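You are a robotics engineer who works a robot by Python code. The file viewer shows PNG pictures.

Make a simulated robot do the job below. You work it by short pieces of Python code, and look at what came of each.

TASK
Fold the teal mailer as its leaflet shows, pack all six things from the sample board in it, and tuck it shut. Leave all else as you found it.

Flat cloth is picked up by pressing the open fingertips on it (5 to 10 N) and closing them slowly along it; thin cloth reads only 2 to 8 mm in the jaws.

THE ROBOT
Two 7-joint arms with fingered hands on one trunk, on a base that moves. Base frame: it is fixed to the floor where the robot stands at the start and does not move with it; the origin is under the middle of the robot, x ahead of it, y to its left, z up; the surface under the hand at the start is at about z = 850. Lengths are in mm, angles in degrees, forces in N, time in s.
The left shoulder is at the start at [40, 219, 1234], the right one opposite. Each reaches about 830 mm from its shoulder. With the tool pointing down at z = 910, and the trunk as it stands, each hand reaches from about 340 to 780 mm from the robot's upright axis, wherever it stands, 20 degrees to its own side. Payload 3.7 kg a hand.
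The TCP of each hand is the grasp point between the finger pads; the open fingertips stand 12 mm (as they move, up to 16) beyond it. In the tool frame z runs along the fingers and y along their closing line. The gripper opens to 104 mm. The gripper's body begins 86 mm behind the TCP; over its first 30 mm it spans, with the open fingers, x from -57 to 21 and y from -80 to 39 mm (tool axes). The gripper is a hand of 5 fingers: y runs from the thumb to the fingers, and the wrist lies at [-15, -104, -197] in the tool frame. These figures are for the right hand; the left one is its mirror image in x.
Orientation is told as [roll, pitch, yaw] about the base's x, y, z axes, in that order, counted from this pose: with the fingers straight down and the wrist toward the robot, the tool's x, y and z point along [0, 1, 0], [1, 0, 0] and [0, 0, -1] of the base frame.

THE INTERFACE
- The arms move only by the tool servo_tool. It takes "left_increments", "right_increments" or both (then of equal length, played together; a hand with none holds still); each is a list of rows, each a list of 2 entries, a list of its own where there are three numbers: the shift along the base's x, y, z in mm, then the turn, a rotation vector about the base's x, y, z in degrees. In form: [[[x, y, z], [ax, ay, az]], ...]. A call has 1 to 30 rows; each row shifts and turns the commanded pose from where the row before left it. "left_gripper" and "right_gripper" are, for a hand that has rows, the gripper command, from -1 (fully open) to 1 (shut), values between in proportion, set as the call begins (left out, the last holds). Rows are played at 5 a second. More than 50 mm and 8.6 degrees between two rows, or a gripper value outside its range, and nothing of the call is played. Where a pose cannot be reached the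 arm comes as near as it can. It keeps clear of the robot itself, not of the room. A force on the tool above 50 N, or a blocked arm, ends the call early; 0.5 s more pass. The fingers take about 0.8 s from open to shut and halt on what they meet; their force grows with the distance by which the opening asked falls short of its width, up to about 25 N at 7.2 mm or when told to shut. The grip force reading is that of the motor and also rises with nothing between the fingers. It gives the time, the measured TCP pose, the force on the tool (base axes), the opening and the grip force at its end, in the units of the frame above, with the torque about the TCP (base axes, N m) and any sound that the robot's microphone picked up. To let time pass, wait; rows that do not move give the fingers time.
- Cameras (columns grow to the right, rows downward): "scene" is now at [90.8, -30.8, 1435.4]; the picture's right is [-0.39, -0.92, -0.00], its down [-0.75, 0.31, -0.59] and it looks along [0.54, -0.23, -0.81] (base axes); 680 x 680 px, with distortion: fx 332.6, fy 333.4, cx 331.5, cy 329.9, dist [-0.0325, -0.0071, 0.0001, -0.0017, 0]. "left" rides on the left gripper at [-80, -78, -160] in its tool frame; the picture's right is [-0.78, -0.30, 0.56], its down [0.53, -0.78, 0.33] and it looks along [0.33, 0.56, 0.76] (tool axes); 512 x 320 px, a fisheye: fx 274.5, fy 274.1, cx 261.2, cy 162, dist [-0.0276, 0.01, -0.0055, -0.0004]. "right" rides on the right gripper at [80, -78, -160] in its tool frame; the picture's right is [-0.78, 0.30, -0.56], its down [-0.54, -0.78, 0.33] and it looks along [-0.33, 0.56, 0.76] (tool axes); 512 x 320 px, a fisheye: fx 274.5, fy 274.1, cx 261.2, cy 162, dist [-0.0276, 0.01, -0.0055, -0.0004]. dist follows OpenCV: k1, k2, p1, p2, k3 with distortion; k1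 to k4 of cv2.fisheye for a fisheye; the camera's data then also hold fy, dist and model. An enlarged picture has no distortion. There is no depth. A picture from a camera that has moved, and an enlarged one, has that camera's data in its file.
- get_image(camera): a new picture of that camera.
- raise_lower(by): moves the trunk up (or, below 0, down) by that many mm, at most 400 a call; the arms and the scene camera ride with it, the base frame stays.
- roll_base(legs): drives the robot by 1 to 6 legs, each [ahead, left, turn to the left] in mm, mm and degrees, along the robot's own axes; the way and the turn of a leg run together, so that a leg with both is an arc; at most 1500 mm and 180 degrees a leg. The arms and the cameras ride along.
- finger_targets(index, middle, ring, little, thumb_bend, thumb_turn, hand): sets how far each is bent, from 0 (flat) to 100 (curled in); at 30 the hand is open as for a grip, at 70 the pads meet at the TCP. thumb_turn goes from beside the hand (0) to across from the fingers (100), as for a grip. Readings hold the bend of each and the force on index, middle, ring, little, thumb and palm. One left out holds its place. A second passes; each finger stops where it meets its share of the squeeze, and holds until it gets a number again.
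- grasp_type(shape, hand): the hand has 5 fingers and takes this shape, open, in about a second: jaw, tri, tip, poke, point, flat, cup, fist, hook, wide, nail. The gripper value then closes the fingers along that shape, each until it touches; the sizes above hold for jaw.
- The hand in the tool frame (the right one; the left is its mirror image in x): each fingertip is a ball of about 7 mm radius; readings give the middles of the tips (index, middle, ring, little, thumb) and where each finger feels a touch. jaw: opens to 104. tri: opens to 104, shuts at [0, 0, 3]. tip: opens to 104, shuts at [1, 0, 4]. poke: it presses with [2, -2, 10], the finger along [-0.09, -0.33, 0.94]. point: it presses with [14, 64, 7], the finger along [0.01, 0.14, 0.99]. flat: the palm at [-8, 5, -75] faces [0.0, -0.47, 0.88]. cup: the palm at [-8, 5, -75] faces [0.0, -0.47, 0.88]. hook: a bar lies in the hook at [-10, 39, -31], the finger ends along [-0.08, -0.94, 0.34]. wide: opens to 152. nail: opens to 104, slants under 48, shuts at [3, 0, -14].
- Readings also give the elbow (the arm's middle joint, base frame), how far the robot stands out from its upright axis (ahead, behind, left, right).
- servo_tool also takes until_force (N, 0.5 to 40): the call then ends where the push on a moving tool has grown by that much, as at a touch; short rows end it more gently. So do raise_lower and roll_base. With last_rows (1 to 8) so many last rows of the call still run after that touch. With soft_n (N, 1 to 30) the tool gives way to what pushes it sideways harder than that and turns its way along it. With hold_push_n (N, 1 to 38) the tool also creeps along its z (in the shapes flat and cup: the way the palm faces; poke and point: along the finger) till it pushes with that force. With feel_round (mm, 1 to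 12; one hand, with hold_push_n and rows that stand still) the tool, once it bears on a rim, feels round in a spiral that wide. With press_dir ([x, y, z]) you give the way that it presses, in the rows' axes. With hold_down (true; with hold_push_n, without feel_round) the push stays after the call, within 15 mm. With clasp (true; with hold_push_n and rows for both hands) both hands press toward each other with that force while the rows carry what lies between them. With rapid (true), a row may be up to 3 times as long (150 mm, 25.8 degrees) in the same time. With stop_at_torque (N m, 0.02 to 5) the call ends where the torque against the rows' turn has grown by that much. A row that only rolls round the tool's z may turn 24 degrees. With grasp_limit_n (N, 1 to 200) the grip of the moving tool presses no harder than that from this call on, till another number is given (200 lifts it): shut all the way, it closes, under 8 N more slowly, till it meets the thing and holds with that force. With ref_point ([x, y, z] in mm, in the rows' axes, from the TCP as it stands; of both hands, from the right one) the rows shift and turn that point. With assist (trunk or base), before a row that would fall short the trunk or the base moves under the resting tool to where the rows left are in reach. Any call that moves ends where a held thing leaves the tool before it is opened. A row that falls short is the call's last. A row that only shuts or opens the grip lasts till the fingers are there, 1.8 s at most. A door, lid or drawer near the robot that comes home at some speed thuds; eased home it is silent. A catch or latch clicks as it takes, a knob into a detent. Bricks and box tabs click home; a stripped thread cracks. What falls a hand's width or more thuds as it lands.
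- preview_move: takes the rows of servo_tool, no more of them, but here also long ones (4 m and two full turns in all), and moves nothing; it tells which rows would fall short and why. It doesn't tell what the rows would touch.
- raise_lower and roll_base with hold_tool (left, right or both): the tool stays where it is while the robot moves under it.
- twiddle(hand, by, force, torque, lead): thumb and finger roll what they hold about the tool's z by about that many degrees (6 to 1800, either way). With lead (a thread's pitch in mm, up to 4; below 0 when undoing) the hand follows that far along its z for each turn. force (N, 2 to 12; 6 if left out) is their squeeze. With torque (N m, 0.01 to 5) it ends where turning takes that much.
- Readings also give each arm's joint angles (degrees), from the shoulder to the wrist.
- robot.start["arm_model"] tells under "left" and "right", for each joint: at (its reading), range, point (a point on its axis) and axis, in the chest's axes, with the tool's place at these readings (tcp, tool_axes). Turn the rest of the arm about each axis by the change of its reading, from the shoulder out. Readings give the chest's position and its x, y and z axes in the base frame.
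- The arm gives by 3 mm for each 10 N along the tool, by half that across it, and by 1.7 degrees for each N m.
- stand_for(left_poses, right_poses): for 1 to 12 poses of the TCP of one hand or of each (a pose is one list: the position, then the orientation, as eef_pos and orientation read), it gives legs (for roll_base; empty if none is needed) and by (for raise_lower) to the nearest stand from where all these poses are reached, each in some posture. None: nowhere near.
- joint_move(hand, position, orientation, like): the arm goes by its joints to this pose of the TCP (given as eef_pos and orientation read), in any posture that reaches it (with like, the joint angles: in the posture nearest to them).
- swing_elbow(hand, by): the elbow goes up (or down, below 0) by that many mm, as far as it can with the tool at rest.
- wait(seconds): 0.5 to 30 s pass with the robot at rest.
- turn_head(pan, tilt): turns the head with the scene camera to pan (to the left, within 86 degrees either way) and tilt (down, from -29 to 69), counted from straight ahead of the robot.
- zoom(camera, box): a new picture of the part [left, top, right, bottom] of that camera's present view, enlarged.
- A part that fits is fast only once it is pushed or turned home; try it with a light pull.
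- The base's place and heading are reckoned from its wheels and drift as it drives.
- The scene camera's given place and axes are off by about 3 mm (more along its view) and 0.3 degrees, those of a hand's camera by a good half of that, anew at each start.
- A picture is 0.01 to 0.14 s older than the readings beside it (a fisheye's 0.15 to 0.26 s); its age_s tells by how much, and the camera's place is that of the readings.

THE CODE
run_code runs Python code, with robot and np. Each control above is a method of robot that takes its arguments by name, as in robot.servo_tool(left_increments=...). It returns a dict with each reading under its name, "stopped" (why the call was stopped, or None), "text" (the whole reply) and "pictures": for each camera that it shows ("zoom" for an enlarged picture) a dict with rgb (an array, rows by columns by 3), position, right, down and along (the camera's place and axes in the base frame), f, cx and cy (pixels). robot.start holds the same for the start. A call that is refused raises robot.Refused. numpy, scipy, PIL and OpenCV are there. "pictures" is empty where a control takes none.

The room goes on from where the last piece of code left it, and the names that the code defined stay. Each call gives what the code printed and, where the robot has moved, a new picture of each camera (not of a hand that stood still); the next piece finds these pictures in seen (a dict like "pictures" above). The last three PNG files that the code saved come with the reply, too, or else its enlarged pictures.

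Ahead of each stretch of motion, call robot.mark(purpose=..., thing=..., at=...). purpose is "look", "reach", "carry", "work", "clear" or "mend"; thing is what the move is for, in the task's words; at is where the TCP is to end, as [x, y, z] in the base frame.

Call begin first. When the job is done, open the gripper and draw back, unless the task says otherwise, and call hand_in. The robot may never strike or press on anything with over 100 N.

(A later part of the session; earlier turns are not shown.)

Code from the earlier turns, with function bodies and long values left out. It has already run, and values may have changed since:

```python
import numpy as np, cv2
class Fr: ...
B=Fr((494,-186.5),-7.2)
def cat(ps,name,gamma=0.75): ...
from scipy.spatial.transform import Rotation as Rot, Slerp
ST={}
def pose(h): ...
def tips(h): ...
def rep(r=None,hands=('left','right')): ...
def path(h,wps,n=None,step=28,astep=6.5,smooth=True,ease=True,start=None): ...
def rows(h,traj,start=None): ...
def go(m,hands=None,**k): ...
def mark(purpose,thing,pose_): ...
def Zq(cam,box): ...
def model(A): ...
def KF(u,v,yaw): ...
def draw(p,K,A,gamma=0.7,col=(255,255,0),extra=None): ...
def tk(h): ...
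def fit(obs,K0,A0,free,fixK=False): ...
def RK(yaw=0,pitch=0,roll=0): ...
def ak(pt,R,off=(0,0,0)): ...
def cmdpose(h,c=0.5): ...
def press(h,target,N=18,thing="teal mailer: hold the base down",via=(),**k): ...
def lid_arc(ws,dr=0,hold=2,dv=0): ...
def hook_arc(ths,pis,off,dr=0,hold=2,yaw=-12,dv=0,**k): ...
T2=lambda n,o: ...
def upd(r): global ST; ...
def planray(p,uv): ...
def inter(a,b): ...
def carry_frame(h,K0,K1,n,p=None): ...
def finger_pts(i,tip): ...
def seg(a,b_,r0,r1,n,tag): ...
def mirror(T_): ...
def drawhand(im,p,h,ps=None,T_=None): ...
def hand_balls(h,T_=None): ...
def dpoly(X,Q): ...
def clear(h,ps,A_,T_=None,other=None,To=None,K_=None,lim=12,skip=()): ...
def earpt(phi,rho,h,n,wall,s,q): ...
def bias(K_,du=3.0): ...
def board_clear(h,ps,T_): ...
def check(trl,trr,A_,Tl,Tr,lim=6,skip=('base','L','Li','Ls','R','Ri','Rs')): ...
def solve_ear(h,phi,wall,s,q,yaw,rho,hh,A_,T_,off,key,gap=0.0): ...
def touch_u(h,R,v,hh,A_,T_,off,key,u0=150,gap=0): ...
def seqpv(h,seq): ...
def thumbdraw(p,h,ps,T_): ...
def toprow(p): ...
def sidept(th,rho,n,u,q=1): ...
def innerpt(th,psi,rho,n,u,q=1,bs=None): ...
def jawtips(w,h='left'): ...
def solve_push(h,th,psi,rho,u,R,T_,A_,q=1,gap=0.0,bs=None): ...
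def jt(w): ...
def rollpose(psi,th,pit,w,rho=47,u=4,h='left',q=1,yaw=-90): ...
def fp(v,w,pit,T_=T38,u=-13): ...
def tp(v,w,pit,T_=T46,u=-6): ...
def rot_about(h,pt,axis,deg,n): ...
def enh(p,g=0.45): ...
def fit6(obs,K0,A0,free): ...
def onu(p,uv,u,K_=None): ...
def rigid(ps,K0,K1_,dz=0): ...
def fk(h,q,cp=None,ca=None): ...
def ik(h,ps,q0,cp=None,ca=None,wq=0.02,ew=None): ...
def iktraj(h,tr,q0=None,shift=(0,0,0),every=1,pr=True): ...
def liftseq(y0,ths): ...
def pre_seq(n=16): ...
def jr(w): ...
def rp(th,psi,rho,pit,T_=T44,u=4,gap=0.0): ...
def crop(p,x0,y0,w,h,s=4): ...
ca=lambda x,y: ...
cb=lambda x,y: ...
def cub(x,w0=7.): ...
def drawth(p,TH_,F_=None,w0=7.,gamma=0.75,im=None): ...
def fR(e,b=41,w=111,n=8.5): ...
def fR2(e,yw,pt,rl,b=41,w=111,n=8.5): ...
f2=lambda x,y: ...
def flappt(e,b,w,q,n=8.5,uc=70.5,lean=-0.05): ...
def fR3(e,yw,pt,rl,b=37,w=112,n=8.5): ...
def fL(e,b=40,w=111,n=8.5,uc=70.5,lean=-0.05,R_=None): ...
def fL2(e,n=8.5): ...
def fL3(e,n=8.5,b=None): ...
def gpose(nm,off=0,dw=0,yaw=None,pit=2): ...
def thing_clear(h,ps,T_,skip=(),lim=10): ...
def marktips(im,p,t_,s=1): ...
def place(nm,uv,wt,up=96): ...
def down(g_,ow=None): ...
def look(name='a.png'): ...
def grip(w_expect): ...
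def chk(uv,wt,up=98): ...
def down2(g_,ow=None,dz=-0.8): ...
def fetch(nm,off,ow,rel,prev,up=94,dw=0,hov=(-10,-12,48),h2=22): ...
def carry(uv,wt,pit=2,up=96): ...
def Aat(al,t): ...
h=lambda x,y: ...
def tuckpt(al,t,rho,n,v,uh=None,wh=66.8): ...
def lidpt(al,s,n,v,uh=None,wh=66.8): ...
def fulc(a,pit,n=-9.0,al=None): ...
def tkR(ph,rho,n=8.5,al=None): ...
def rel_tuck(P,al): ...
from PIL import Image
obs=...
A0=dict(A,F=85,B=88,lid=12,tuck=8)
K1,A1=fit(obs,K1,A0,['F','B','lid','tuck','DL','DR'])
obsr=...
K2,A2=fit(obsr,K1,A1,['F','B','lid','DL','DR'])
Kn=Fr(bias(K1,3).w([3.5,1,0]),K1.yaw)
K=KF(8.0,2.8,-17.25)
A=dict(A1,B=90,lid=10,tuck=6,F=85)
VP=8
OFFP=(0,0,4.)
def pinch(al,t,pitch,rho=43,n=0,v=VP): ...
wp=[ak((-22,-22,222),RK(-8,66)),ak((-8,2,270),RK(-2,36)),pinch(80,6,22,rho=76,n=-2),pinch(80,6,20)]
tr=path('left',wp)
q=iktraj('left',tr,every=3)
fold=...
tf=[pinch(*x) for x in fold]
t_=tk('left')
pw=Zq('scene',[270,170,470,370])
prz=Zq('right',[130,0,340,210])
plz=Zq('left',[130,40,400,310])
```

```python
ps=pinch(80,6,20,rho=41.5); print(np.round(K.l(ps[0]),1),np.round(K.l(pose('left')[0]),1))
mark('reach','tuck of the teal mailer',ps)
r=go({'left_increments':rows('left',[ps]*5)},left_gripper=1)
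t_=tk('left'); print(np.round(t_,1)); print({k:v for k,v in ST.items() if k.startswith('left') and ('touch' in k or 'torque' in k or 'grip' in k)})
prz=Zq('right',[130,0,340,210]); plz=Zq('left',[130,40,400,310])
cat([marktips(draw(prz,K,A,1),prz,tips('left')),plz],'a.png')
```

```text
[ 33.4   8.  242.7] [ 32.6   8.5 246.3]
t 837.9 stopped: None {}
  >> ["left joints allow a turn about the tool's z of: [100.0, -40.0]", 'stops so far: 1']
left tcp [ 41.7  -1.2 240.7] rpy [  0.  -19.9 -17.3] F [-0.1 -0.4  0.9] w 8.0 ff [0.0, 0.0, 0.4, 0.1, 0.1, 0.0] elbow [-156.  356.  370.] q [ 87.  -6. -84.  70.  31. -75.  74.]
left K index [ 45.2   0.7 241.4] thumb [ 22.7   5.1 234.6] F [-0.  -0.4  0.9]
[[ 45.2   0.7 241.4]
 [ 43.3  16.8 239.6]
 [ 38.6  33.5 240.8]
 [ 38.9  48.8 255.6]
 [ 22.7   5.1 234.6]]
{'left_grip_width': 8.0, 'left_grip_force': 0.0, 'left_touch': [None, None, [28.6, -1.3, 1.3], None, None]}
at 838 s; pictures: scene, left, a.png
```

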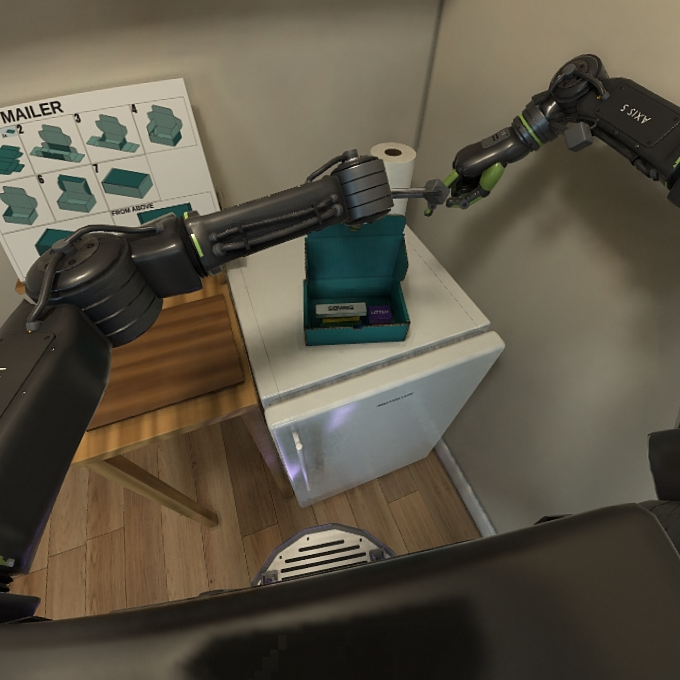

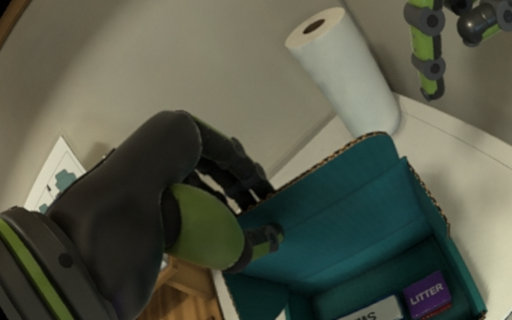

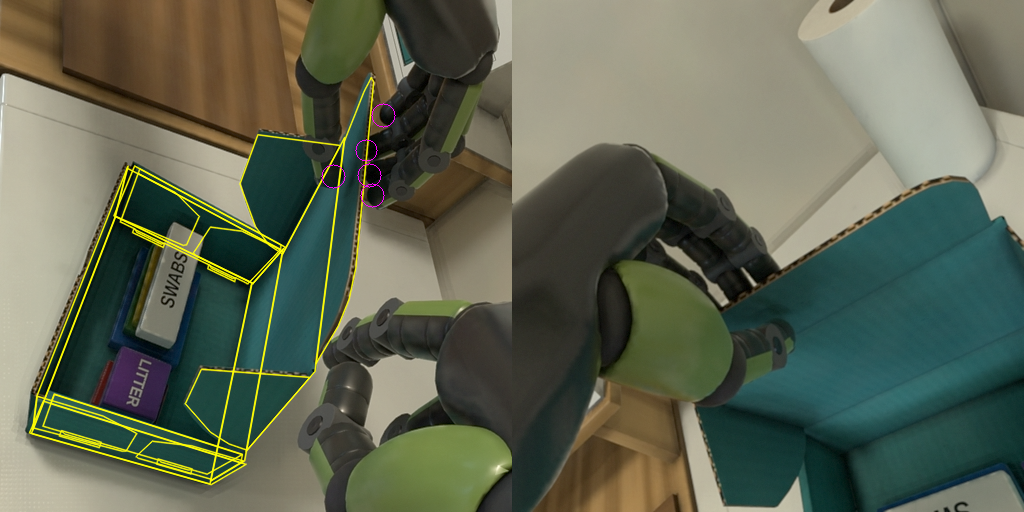

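```python
r=go({'left_increments':[[[0,0,0],[0,0,0]]]},left_gripper=1,grasp_limit_n=200)
t_=tk('left'); print(np.round(t_,1)); print({k:v for k,v in ST.items() if k.startswith('left') and ('touch' in k or 'torque' in k or 'grip' in k or 'bend' in k)})
prz=Zq('right',[130,0,340,210]); plz=Zq('left',[130,40,400,310])
cat([marktips(draw(prz,K,A,1),prz,tips('left')),plz],'a.png')
```

```text
t 838.6 stopped: None {}
  >> ["left joints allow a turn about the tool's z of: [100.0, -40.0]", 'stops so far: 1']
left tcp [ 41.7  -1.1 240.6] rpy [  0.1 -19.9 -17.4] F [ 0.2  0.3 -0.2] w 0.0 ff [3.1, 2.3, 1.6, 1.0, 8.0, 0.0] elbow [-156.  356.  370.] q [ 87.  -6. -84.  70.  31. -75.  74.]
left K index [ 39.5  -0.  239. ] thumb [ 25.6   6.6 234.9] F [ 0.1  0.4 -0.2]
[[ 39.5  -0.  239. ]
 [ 39.5  17.4 238.6]
 [ 38.4  33.2 241.1]
 [ 33.5  48.7 253.2]
 [ 25.6   6.6 234.9]]
{'left_grip_width': 0.0, 'left_grip_force': 24.6, 'left_bend': [71.0, 71.0, 71.0, 71.0, 69.0, 100.0], 'left_touch': [[-6.1, -0.1, 3.1], [11.7, -0.6, 4.0], [27.0, -1.3, 1.7], [42.7, -0.4, -11.8], [-0.2, -2.6, 2.8]]}
at 839 s; pictures: scene, left, a.png
```

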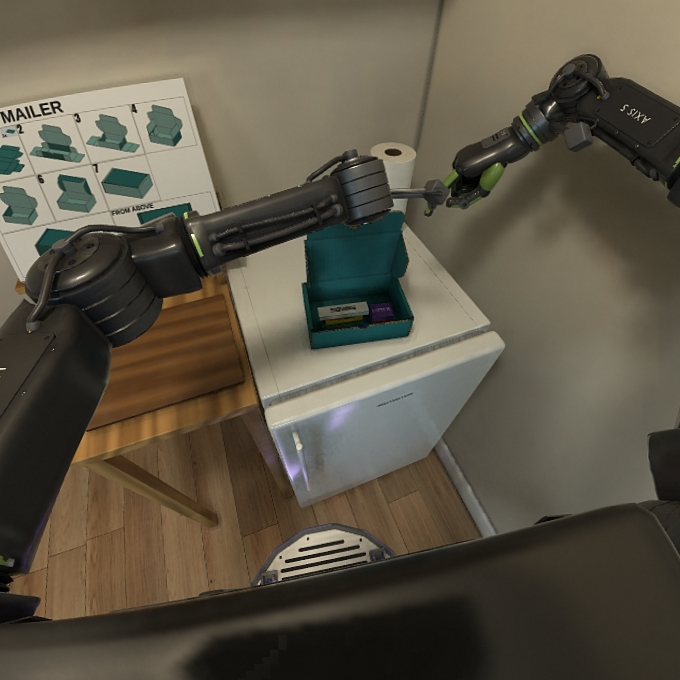

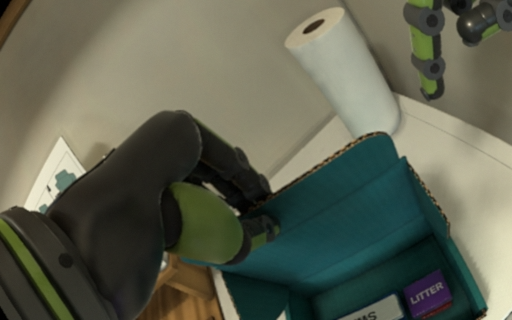

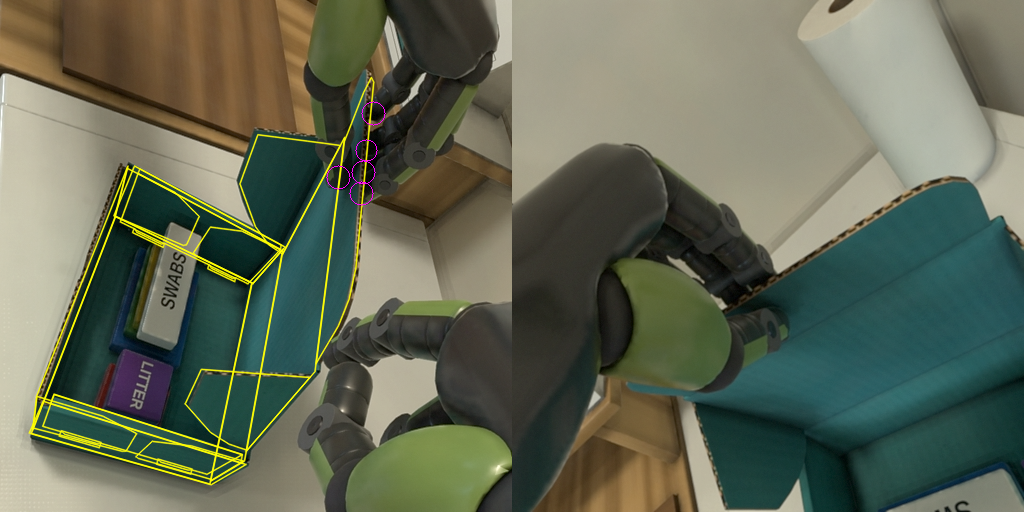

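```python
pw=Zq('scene',[270,170,470,370]); prz=Zq('right',[110,0,320,210]); plz=Zq('left',[130,40,400,310])
Image.fromarray(np.hstack([crop(pw,90,340,120,290,4),crop(pw,380,340,130,290,4)])).save('b.png')
cat([draw(pw,K1,A,1),marktips(draw(prz,K,A,1),prz,tips('left')),plz],'a.png')
```

```text
at 839 s; pictures: b.png, a.png
```

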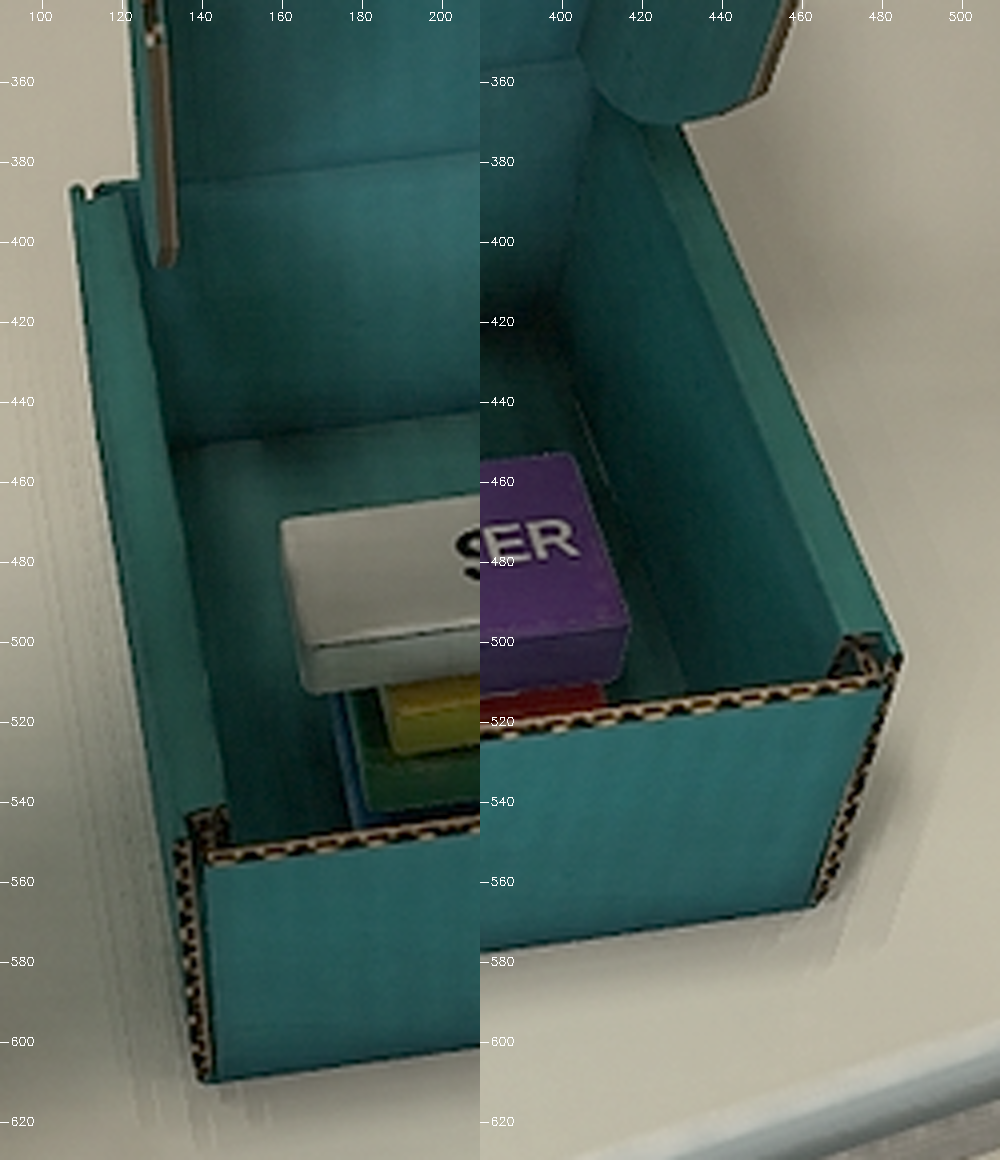

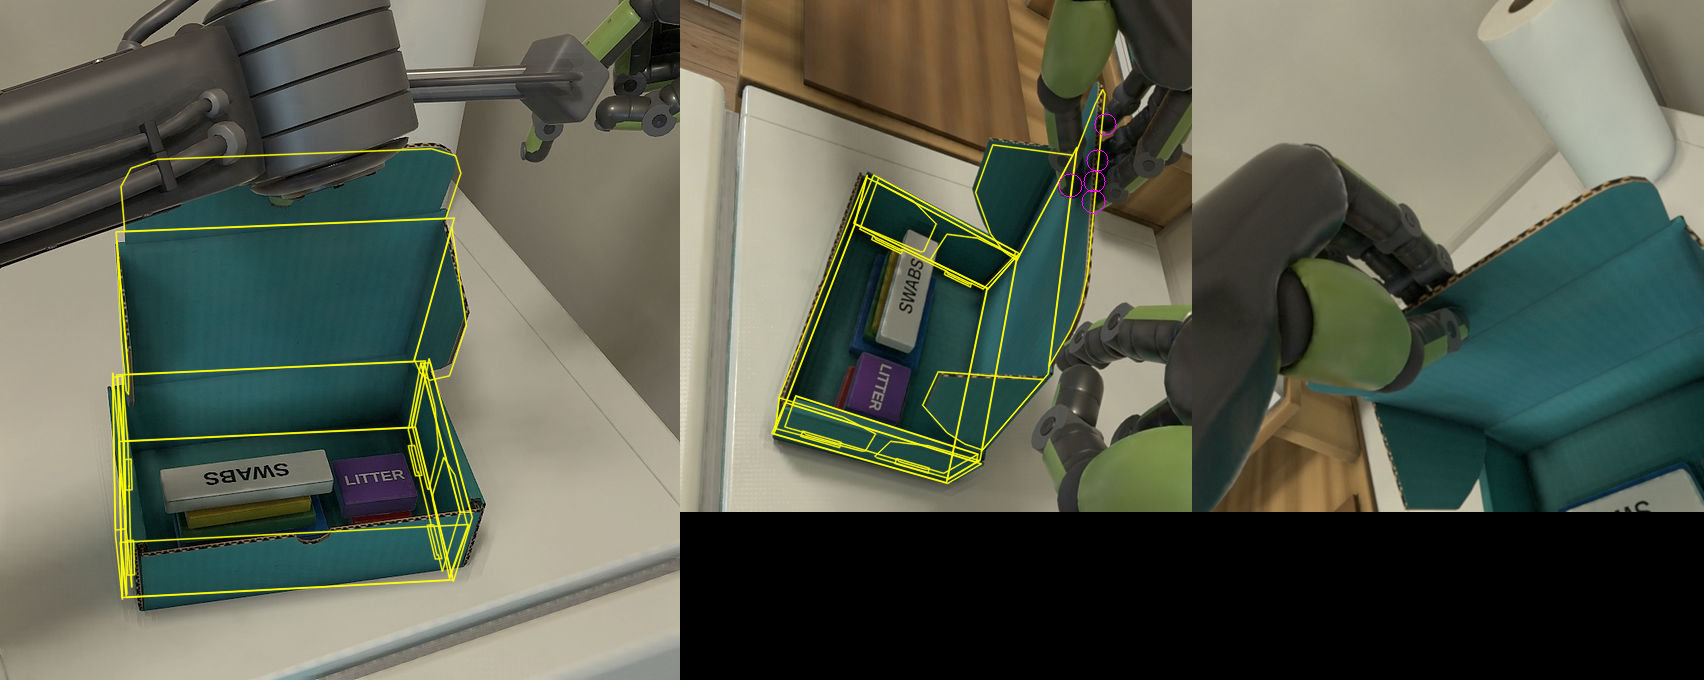

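```python
obs=[(pw,(142,554),('F',2)),(pw,(479,509),('F',1)),(pw,(143,609),('F',3)),(pw,(462,565),('F',0)),(pw,(113,387),('B',2)),(pw,(125,242),('lid',2)),(pw,(444,209),('lid',1)),(pw,(469,311),('DR',4)),(pw,(450,363),('DR',3)),(pw,(128,348),('DL',4)),(pw,(132,405),('DL',3))]
K1n,A1=fit(obs,K1,A,['F','B','lid','DL','DR'])
Kn=Fr(bias(K1n,3).w([3.5,1,0]),K1n.yaw); print(np.round(B.l(Kn.o),1),Kn.yaw-B.yaw)
prz=Zq('right',[110,0,320,210]); print(prz.get('age_s'),pw.get('age_s'))
cat([draw(pw,K1n,A1,1),marktips(draw(prz,Kn,A1,1),prz,tips('left')),draw(plz,Kn,A1,1)],'a.png')
print(np.round(Kn.l(tips('left')),1))
```

```text
K [  0.6   0.2 -11.3] {'F': 85.4, 'B': 91.4, 'lid': 7.7, 'DL': 88.8, 'DR': 87.6} res [0.9 2.3 1.  0.5 0.5 5.1 3.1 0.5 0.6 1.5 2. ]
[ 7.  -0.8  0. ] -11.313460558111458
0.188 0.019
[[ 39.6  -0.4 239. ]
 [ 41.4  16.9 238.6]
 [ 41.9  32.7 241.1]
 [ 38.7  48.6 253.2]
 [ 26.4   7.6 234.9]]
at 839 s; pictures: a.png
```

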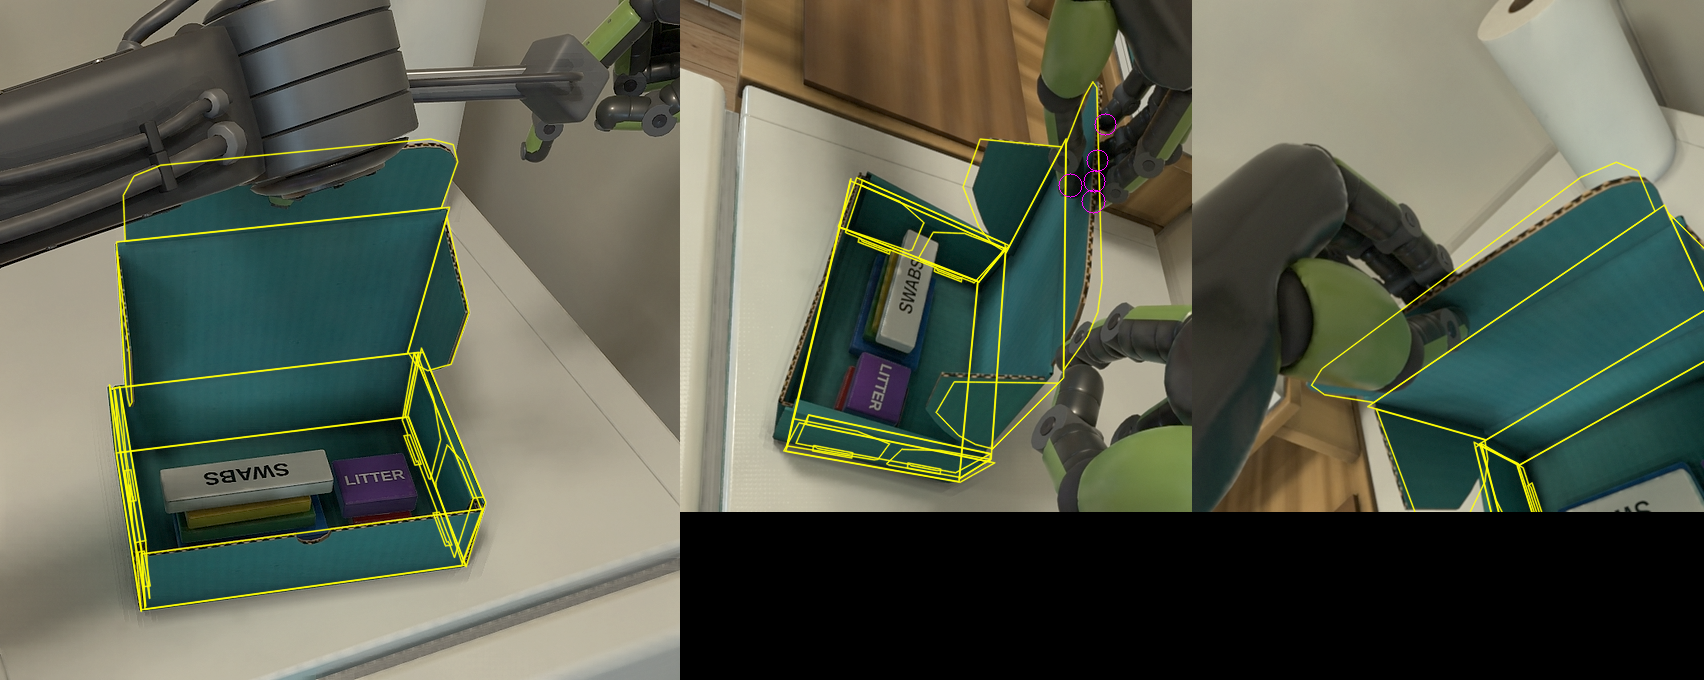

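```python
r=robot.wait(seconds=0.5); rep(r,['left']); print(ST['left_touch'],ST.get('left_torque'))
pw=Zq('scene',[270,170,470,370]); prz=Zq('right',[110,0,320,210]); plz=Zq('left',[130,40,400,310])
cat([draw(pw,K1n,A1,1),marktips(draw(prz,Kn,A1,1),prz,tips('left')),draw(plz,Kn,A1,1)],'a.png'); print([k for k in ST if k.startswith('left')])
```

```text
t 839.3 stopped: None {}
  >> ['stops so far: 1']
left tcp [ 42.9  -1.4 240. ] rpy [  0.2 -19.9 -17.3] F [1.  0.4 0.2] w 0.0 ff [14.8, 6.2, 1.8, 0.6, 23.3, 0.1] elbow [-156.  356.  370.] q [ 87.  -6. -84.  70.  31. -75.  74.]
[[-8.9, 1.8, 2.4], [10.4, -1.2, 3.4], [26.4, -2.4, 0.3], [41.9, -4.4, -12.5], [-1.6, -1.8, 3.4]] None
['left_eef_pos', 'left_orientation', 'left_force', 'left_moment', 'left_grip_width', 'left_grip_force', 'left_shape', 'left_bend', 'left_finger forces', 'left_fingertips', 'left_joint angles', 'left_elbow', "left joints allow a turn about the tool's z of", 'left_mean force', 'left_still pressing with', 'left_touch']
at 839 s; pictures: scene, a.png
```

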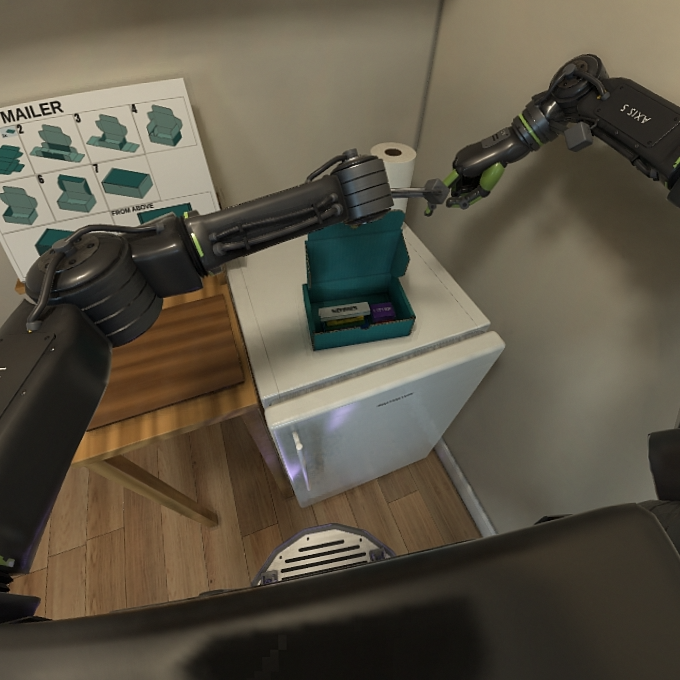

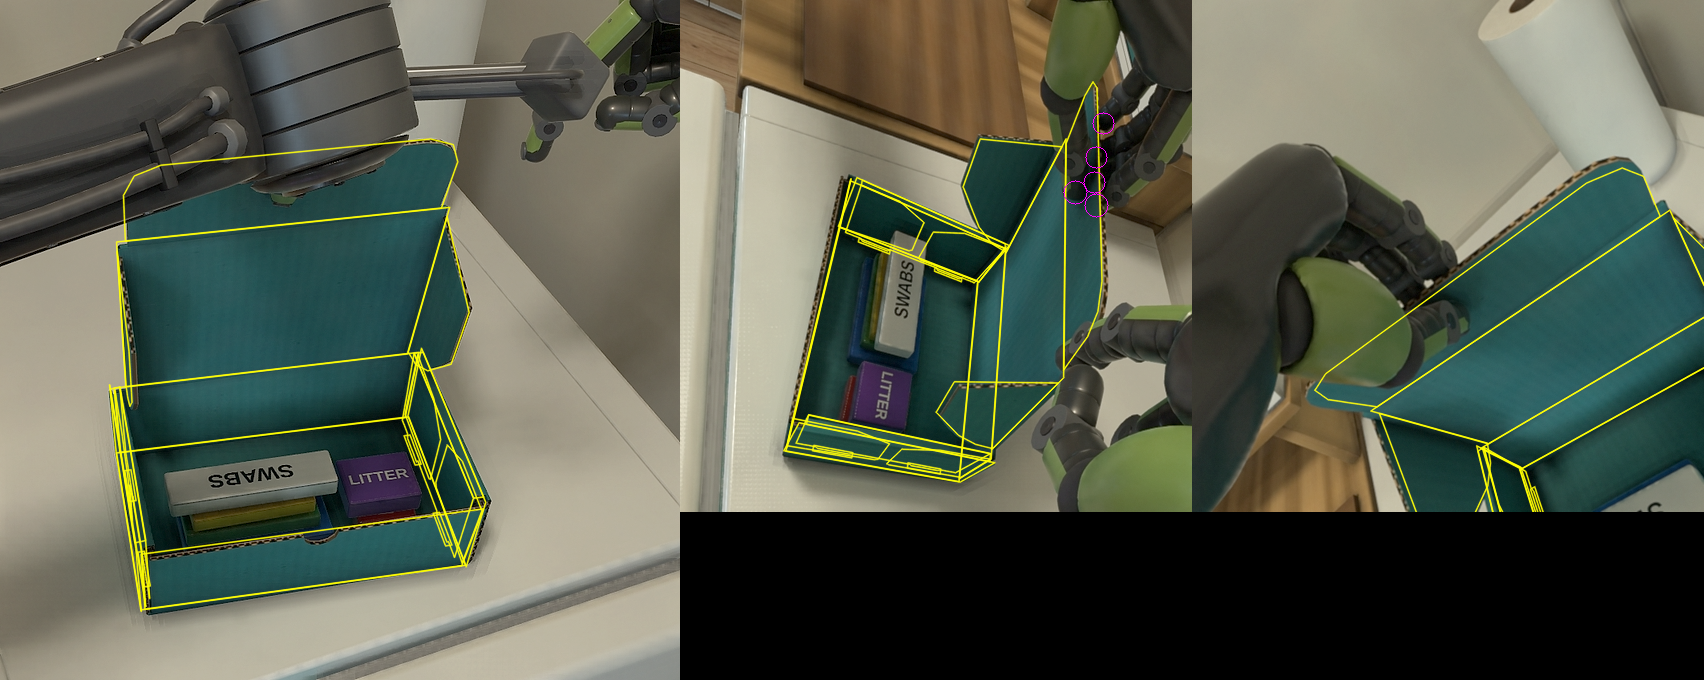

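```python
Image.fromarray(np.hstack([crop(pw,90,340,120,290,4),crop(pw,380,340,130,290,4)])).save('b.png')
Image.fromarray(np.hstack([crop(pw,90,200,120,200,4),crop(pw,380,130,130,200,4)])).save('a.png')
Image.fromarray(crop(prz,90,120,320,380,3)).save('c.png')
```

```text
at 839 s; pictures: b.png, a.png, c.png
```

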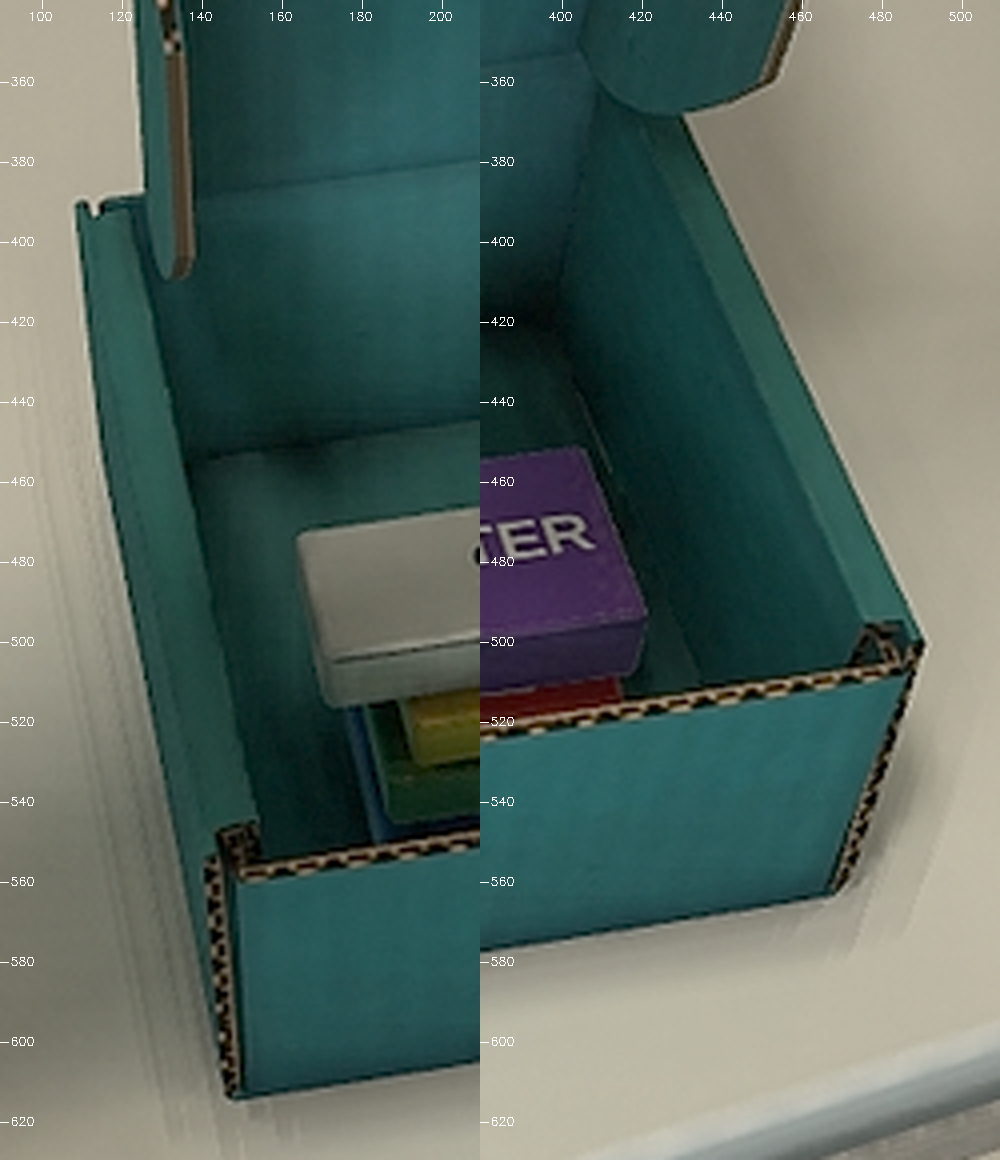

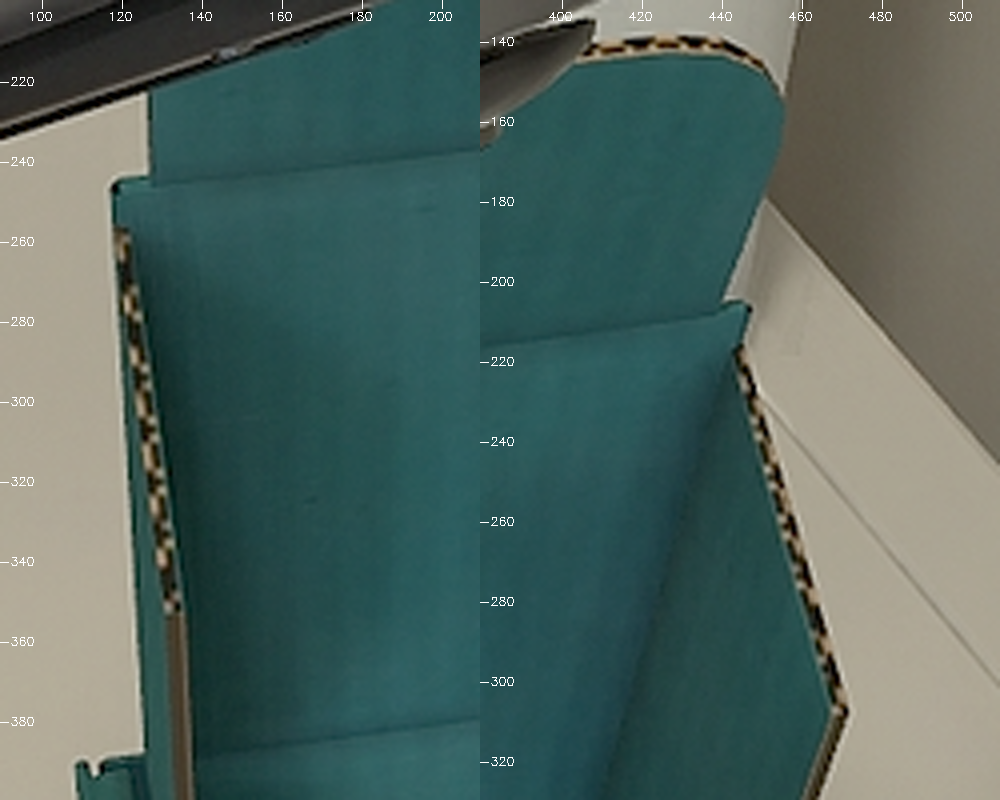

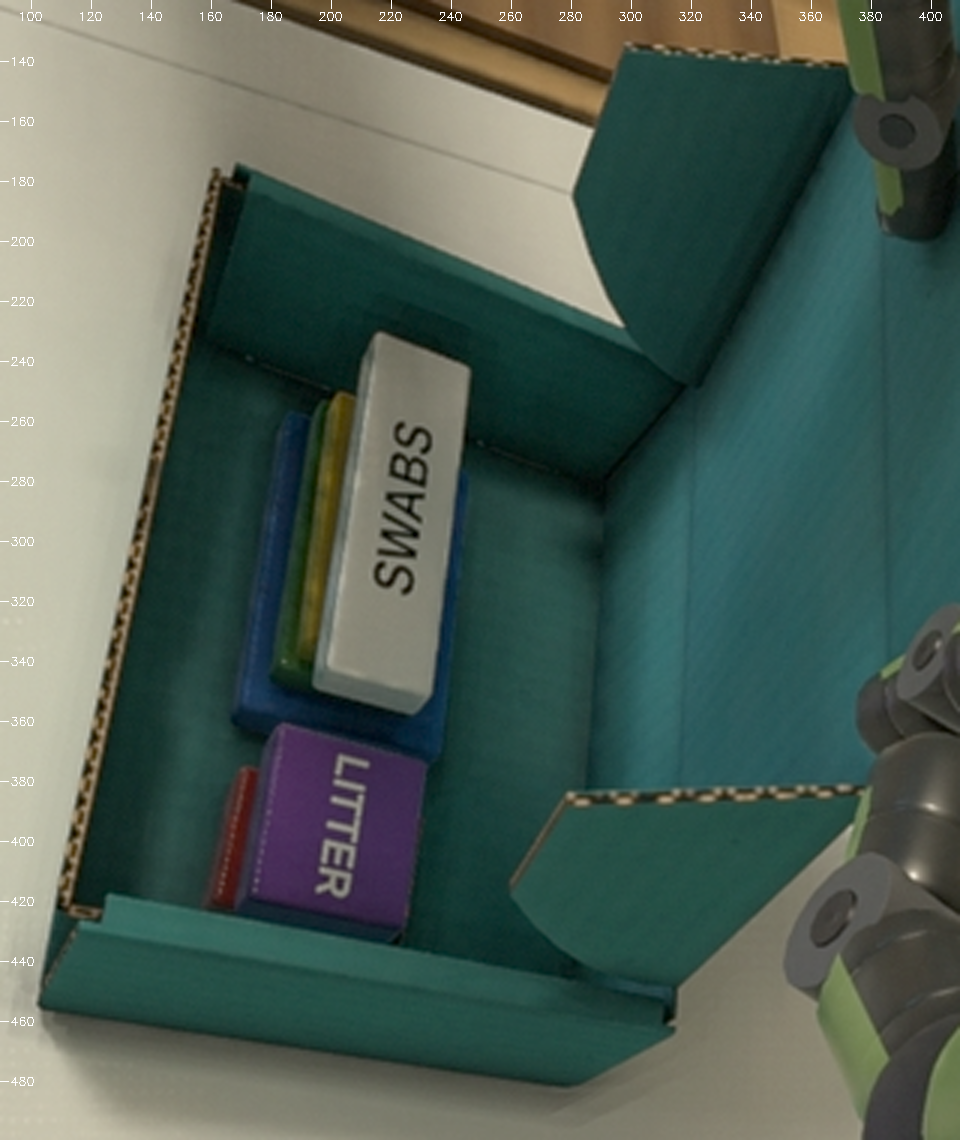

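```python
obs=[(pw,(150,558),('F',2)),(pw,(484,506),('F',1)),(pw,(150,613),('F',3)),(pw,(467,563),('F',0)),(pw,(114,391),('B',2)),(pw,(118,246),('lid',2)),(pw,(446,207),('lid',1)),(pw,(470,307),('DR',4)),(pw,(452,360),('DR',3)),(pw,(133,352),('DL',4)),(pw,(136,408),('DL',3)),(pw,(455,157),('tuck',1))]
K1,A1=fit(obs,K1n,A1,['F','B','lid','tuck','DL','DR'])
Kn=Fr(bias(K1,3).w([3.5,1,0]),K1.yaw); print(np.round(B.l(Kn.o),1),Kn.yaw-B.yaw)
obsr=[(prz,(111,421),('F',1)),(prz,(162,177),('F',2)),(prz,(104,453),('F',0)),(prz,(281,479),('B',0)),(prz,(314,458),('B',1)),(prz,(279,386),('DR',4)),(prz,(260,415),('DR',3)),(prz,(298,135),('DL',4)),(prz,(281,185),('DL',3))]
K2,A2=fit(obsr,K1,A1,['F','B','lid','DL','DR'])
K=KF(*( (B.l(Kn.o)[:2]+B.l(K2.o)[:2])/2),(Kn.yaw+K2.yaw)/2-B.yaw); print(np.round(B.l(K.o),1),K.yaw-B.yaw)
p,R=pose('left'); tc=np.array(ST['left_touch']); 
print(np.round(K.l(tc@R.T+p),1)); print(np.round(K.l(tips('left')),1)); print(ST['left_moment'])
```

```text
K [-1.  -0.8 -9.6] {'F': 85.8, 'B': 90.8, 'lid': 8.2, 'tuck': 3.8, 'DL': 89.5, 'DR': 87.2} res [1.5 2.  0.7 1.1 0.7 0.9 1.8 0.9 0.4 1.2 1.6 0.3]
[ 5.3 -1.7  0. ] -9.620388838497956
K [ 4.9 -1.8 -9.9] {'F': 84.2, 'B': 89.6, 'lid': 9.3, 'DL': 86.3, 'DR': 87.0} res [0.9 0.7 1.8 1.5 0.7 0.2 0.2 0.7 0.7]
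[ 5.1 -1.7  0. ] -9.750891476088025
[[ 38.6  -2.4 238.3]
 [ 38.6  17.  236.4]
 [ 38.5  33.2 239. ]
 [ 34.4  49.3 250.4]
 [ 36.5   5.2 236.2]]
[[ 43.2  -2.2 239. ]
 [ 43.3  16.5 238.2]
 [ 43.8  34.4 241.5]
 [ 40.4  48.7 253.1]
 [ 31.9   4.8 235. ]]
[0.05, 0.01, 0.0]
at 839 s; pictures: none, as the robot has not moved
```

```python
Rp=pose('left')[1]; OC=(0,-0.8,3.2); UH=69.5; A=dict(A1,B=90,lid=9,tuck=7,F=85)
def pin2(al,t,dp,rho=39,v=6,n=0):
    R_=Rot.from_rotvec(-K.R[:,1]*dp,degrees=True).as_matrix()@Rp
    return ak(tuckpt(al,t,rho,n,v),R_,OC)
print(np.round(K.l(pin2(81,7,0)[0]),1),np.round(K.l(pose('left')[0]),1))
f1=[(83,7,1),(86,7,3),(90,9,5),(93,12,8),(95,16,11),(95,21,15),(95,27,19.5),(95,33,24),(95,39,28.5),(95,45,33)]
f2=[(95,53,39),(94,61,45),(93,69,51),(92,77,57),(91,85,63),(90,91,67),(90,96,70)]
t1=[pin2(*x) for x in f1]; t2=[pin2(*x) for x in f2]
iktraj('left',t1+t2,every=4)
for x,ps in zip(f1+f2,t1+t2):
    c=clear('left',ps,Aat(x[0],x[1]),lim=6); c.pop('tuck',None)
    if c: print(x,c)
print('right vs card',clear('right',pose('right'),Aat(95,30),lim=25))
seqpv('left',t1+t2)
```

```text
[ 37.4   6.  240.2] [ 37.2   6.7 240. ]
0 q [ 87.  -7. -85.  67.  30. -73.  74.] err 0.0 elbow [-155.  349.  371.]
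4 q [ 86.  -7. -89.  65.  19. -68.  80.] err 0.0 elbow [-156.  347.  363.]
8 q [ 82.  -6. -98.  74.  -4. -75.  95.] err 0.0 elbow [-156.  355.  339.]
12 q [  75.   -9. -111.   69.  -29.  -85.  109.] err 0.0 elbow [-171.  340.  301.]
16 q [  67.  -17. -122.   48.  -45.  -92.  122.] err 0.0 elbow [-206.  308.  258.]
right vs card {}
every row is in reach
at 839 s; pictures: scene
```

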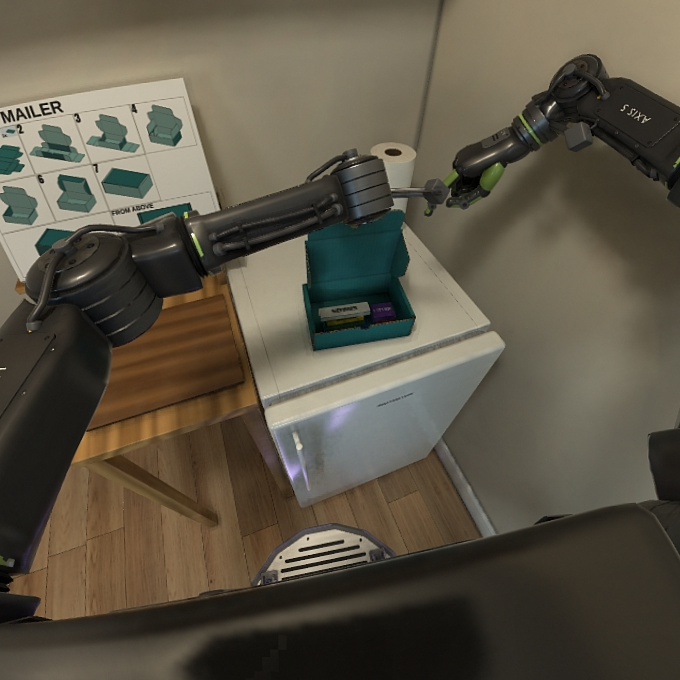

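```python
mark('work','tuck of the teal mailer',t2[-1])
r=go({'left_increments':rows('left',t1)},until_force=28); tk('left'); print(ST['left_moment'],ST['left_touch'])
pw=Zq('scene',[270,170,470,370]); prz=Zq('right',[110,0,320,210]); plz=Zq('left',[130,40,400,310])
An=Aat(95,45)
cat([draw(pw,K1,An,1),marktips(draw(prz,K,An,1),prz,tips('left')),plz],'a.png')
```

```text
t 842.4 stopped: None {}
  >> ["left joints allow a turn about the tool's z of: [90.0, -50.0]", 'stops so far: 1']
left tcp [ 59.7  -4.3 233.1] rpy [  6.8 -52.4 -21.7] F [ 0.1  0.6 -0.8] w 0.0 ff [16.7, 6.9, 0.7, 1.9, 26.9, 0.0] elbow [-160.  363.  313.] q [ 77.  -4. -95.  75. -14. -76.  93.]
left K index [6.120e+01 1.000e-01 2.353e+02] thumb [ 51.9   6.5 227.2] F [ 0.   0.6 -0.8]
[0.18, 0.16, 0.04] [[-5.4, 3.2, 1.2], [10.0, -0.9, 2.2], [26.1, -3.0, -2.0], [40.3, -1.1, -15.4], [0.2, -1.6, 3.6]]
at 842 s; pictures: scene, left, a.png
```

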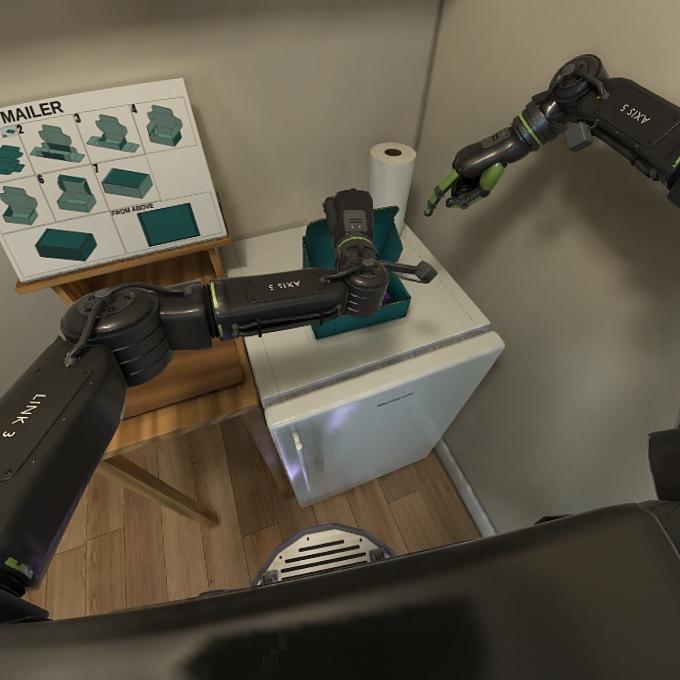

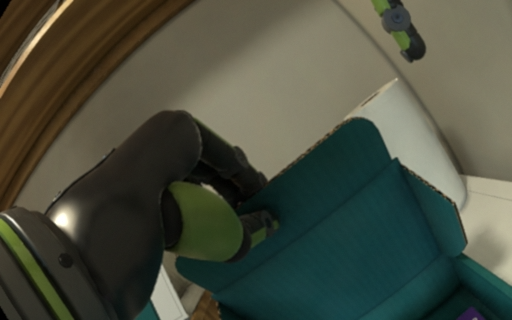

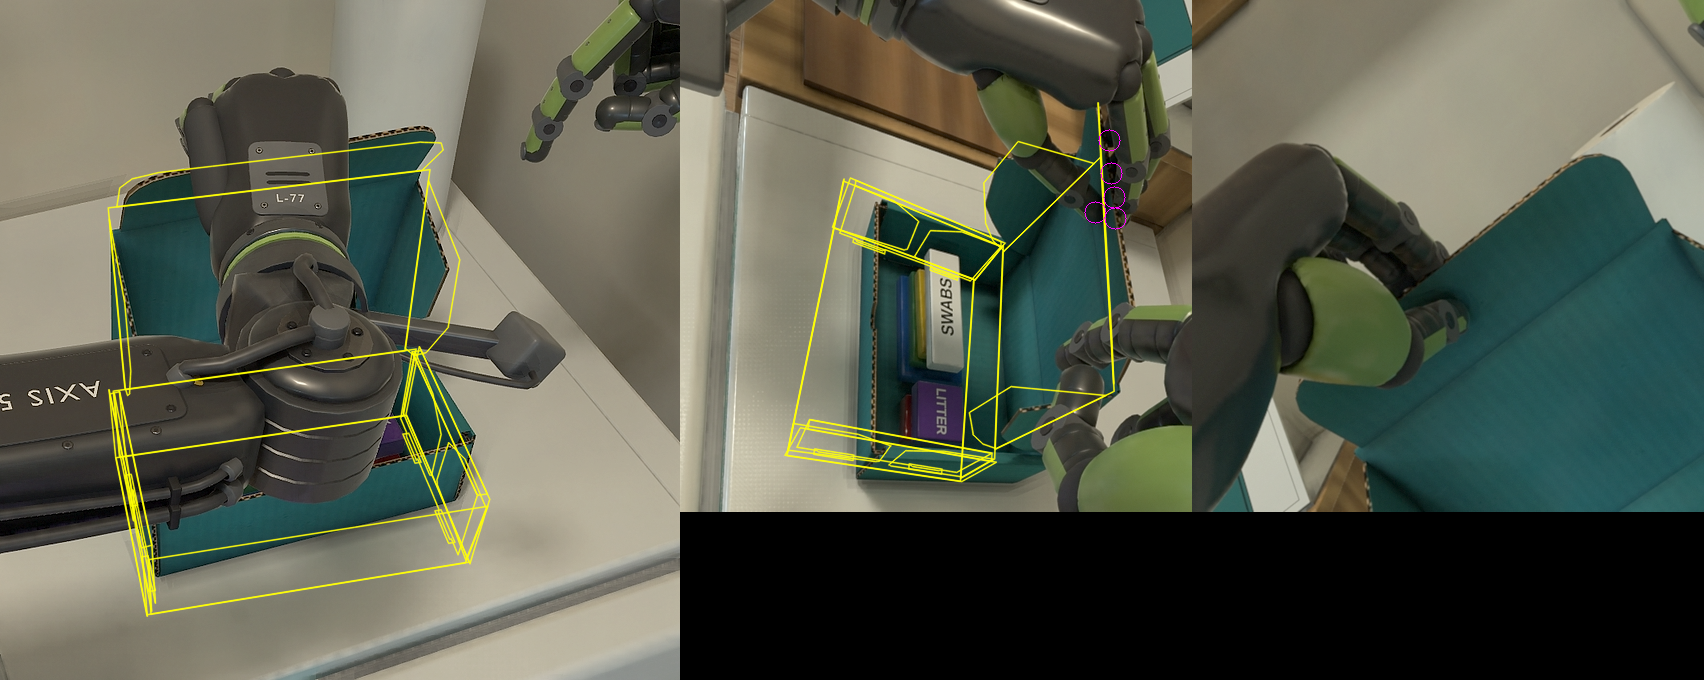

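```python
pw=Zq('scene',[270,170,470,370]); prz=Zq('right',[150,30,350,230]); 
Image.fromarray(crop(pw,90,100,420,500,2.5)).save('b.png')
Image.fromarray(crop(prz,60,20,400,460,2.5)).save('c.png')
pl_=robot.get_image(camera='left')['pictures']['left']; Image.fromarray(crop(pl_,0,0,512,320,3)).save('a.png'); print(prz.get('age_s'),pw.get('age_s'))
```

```text
0.209 0.039
at 842 s; pictures: b.png, c.png, a.png
```

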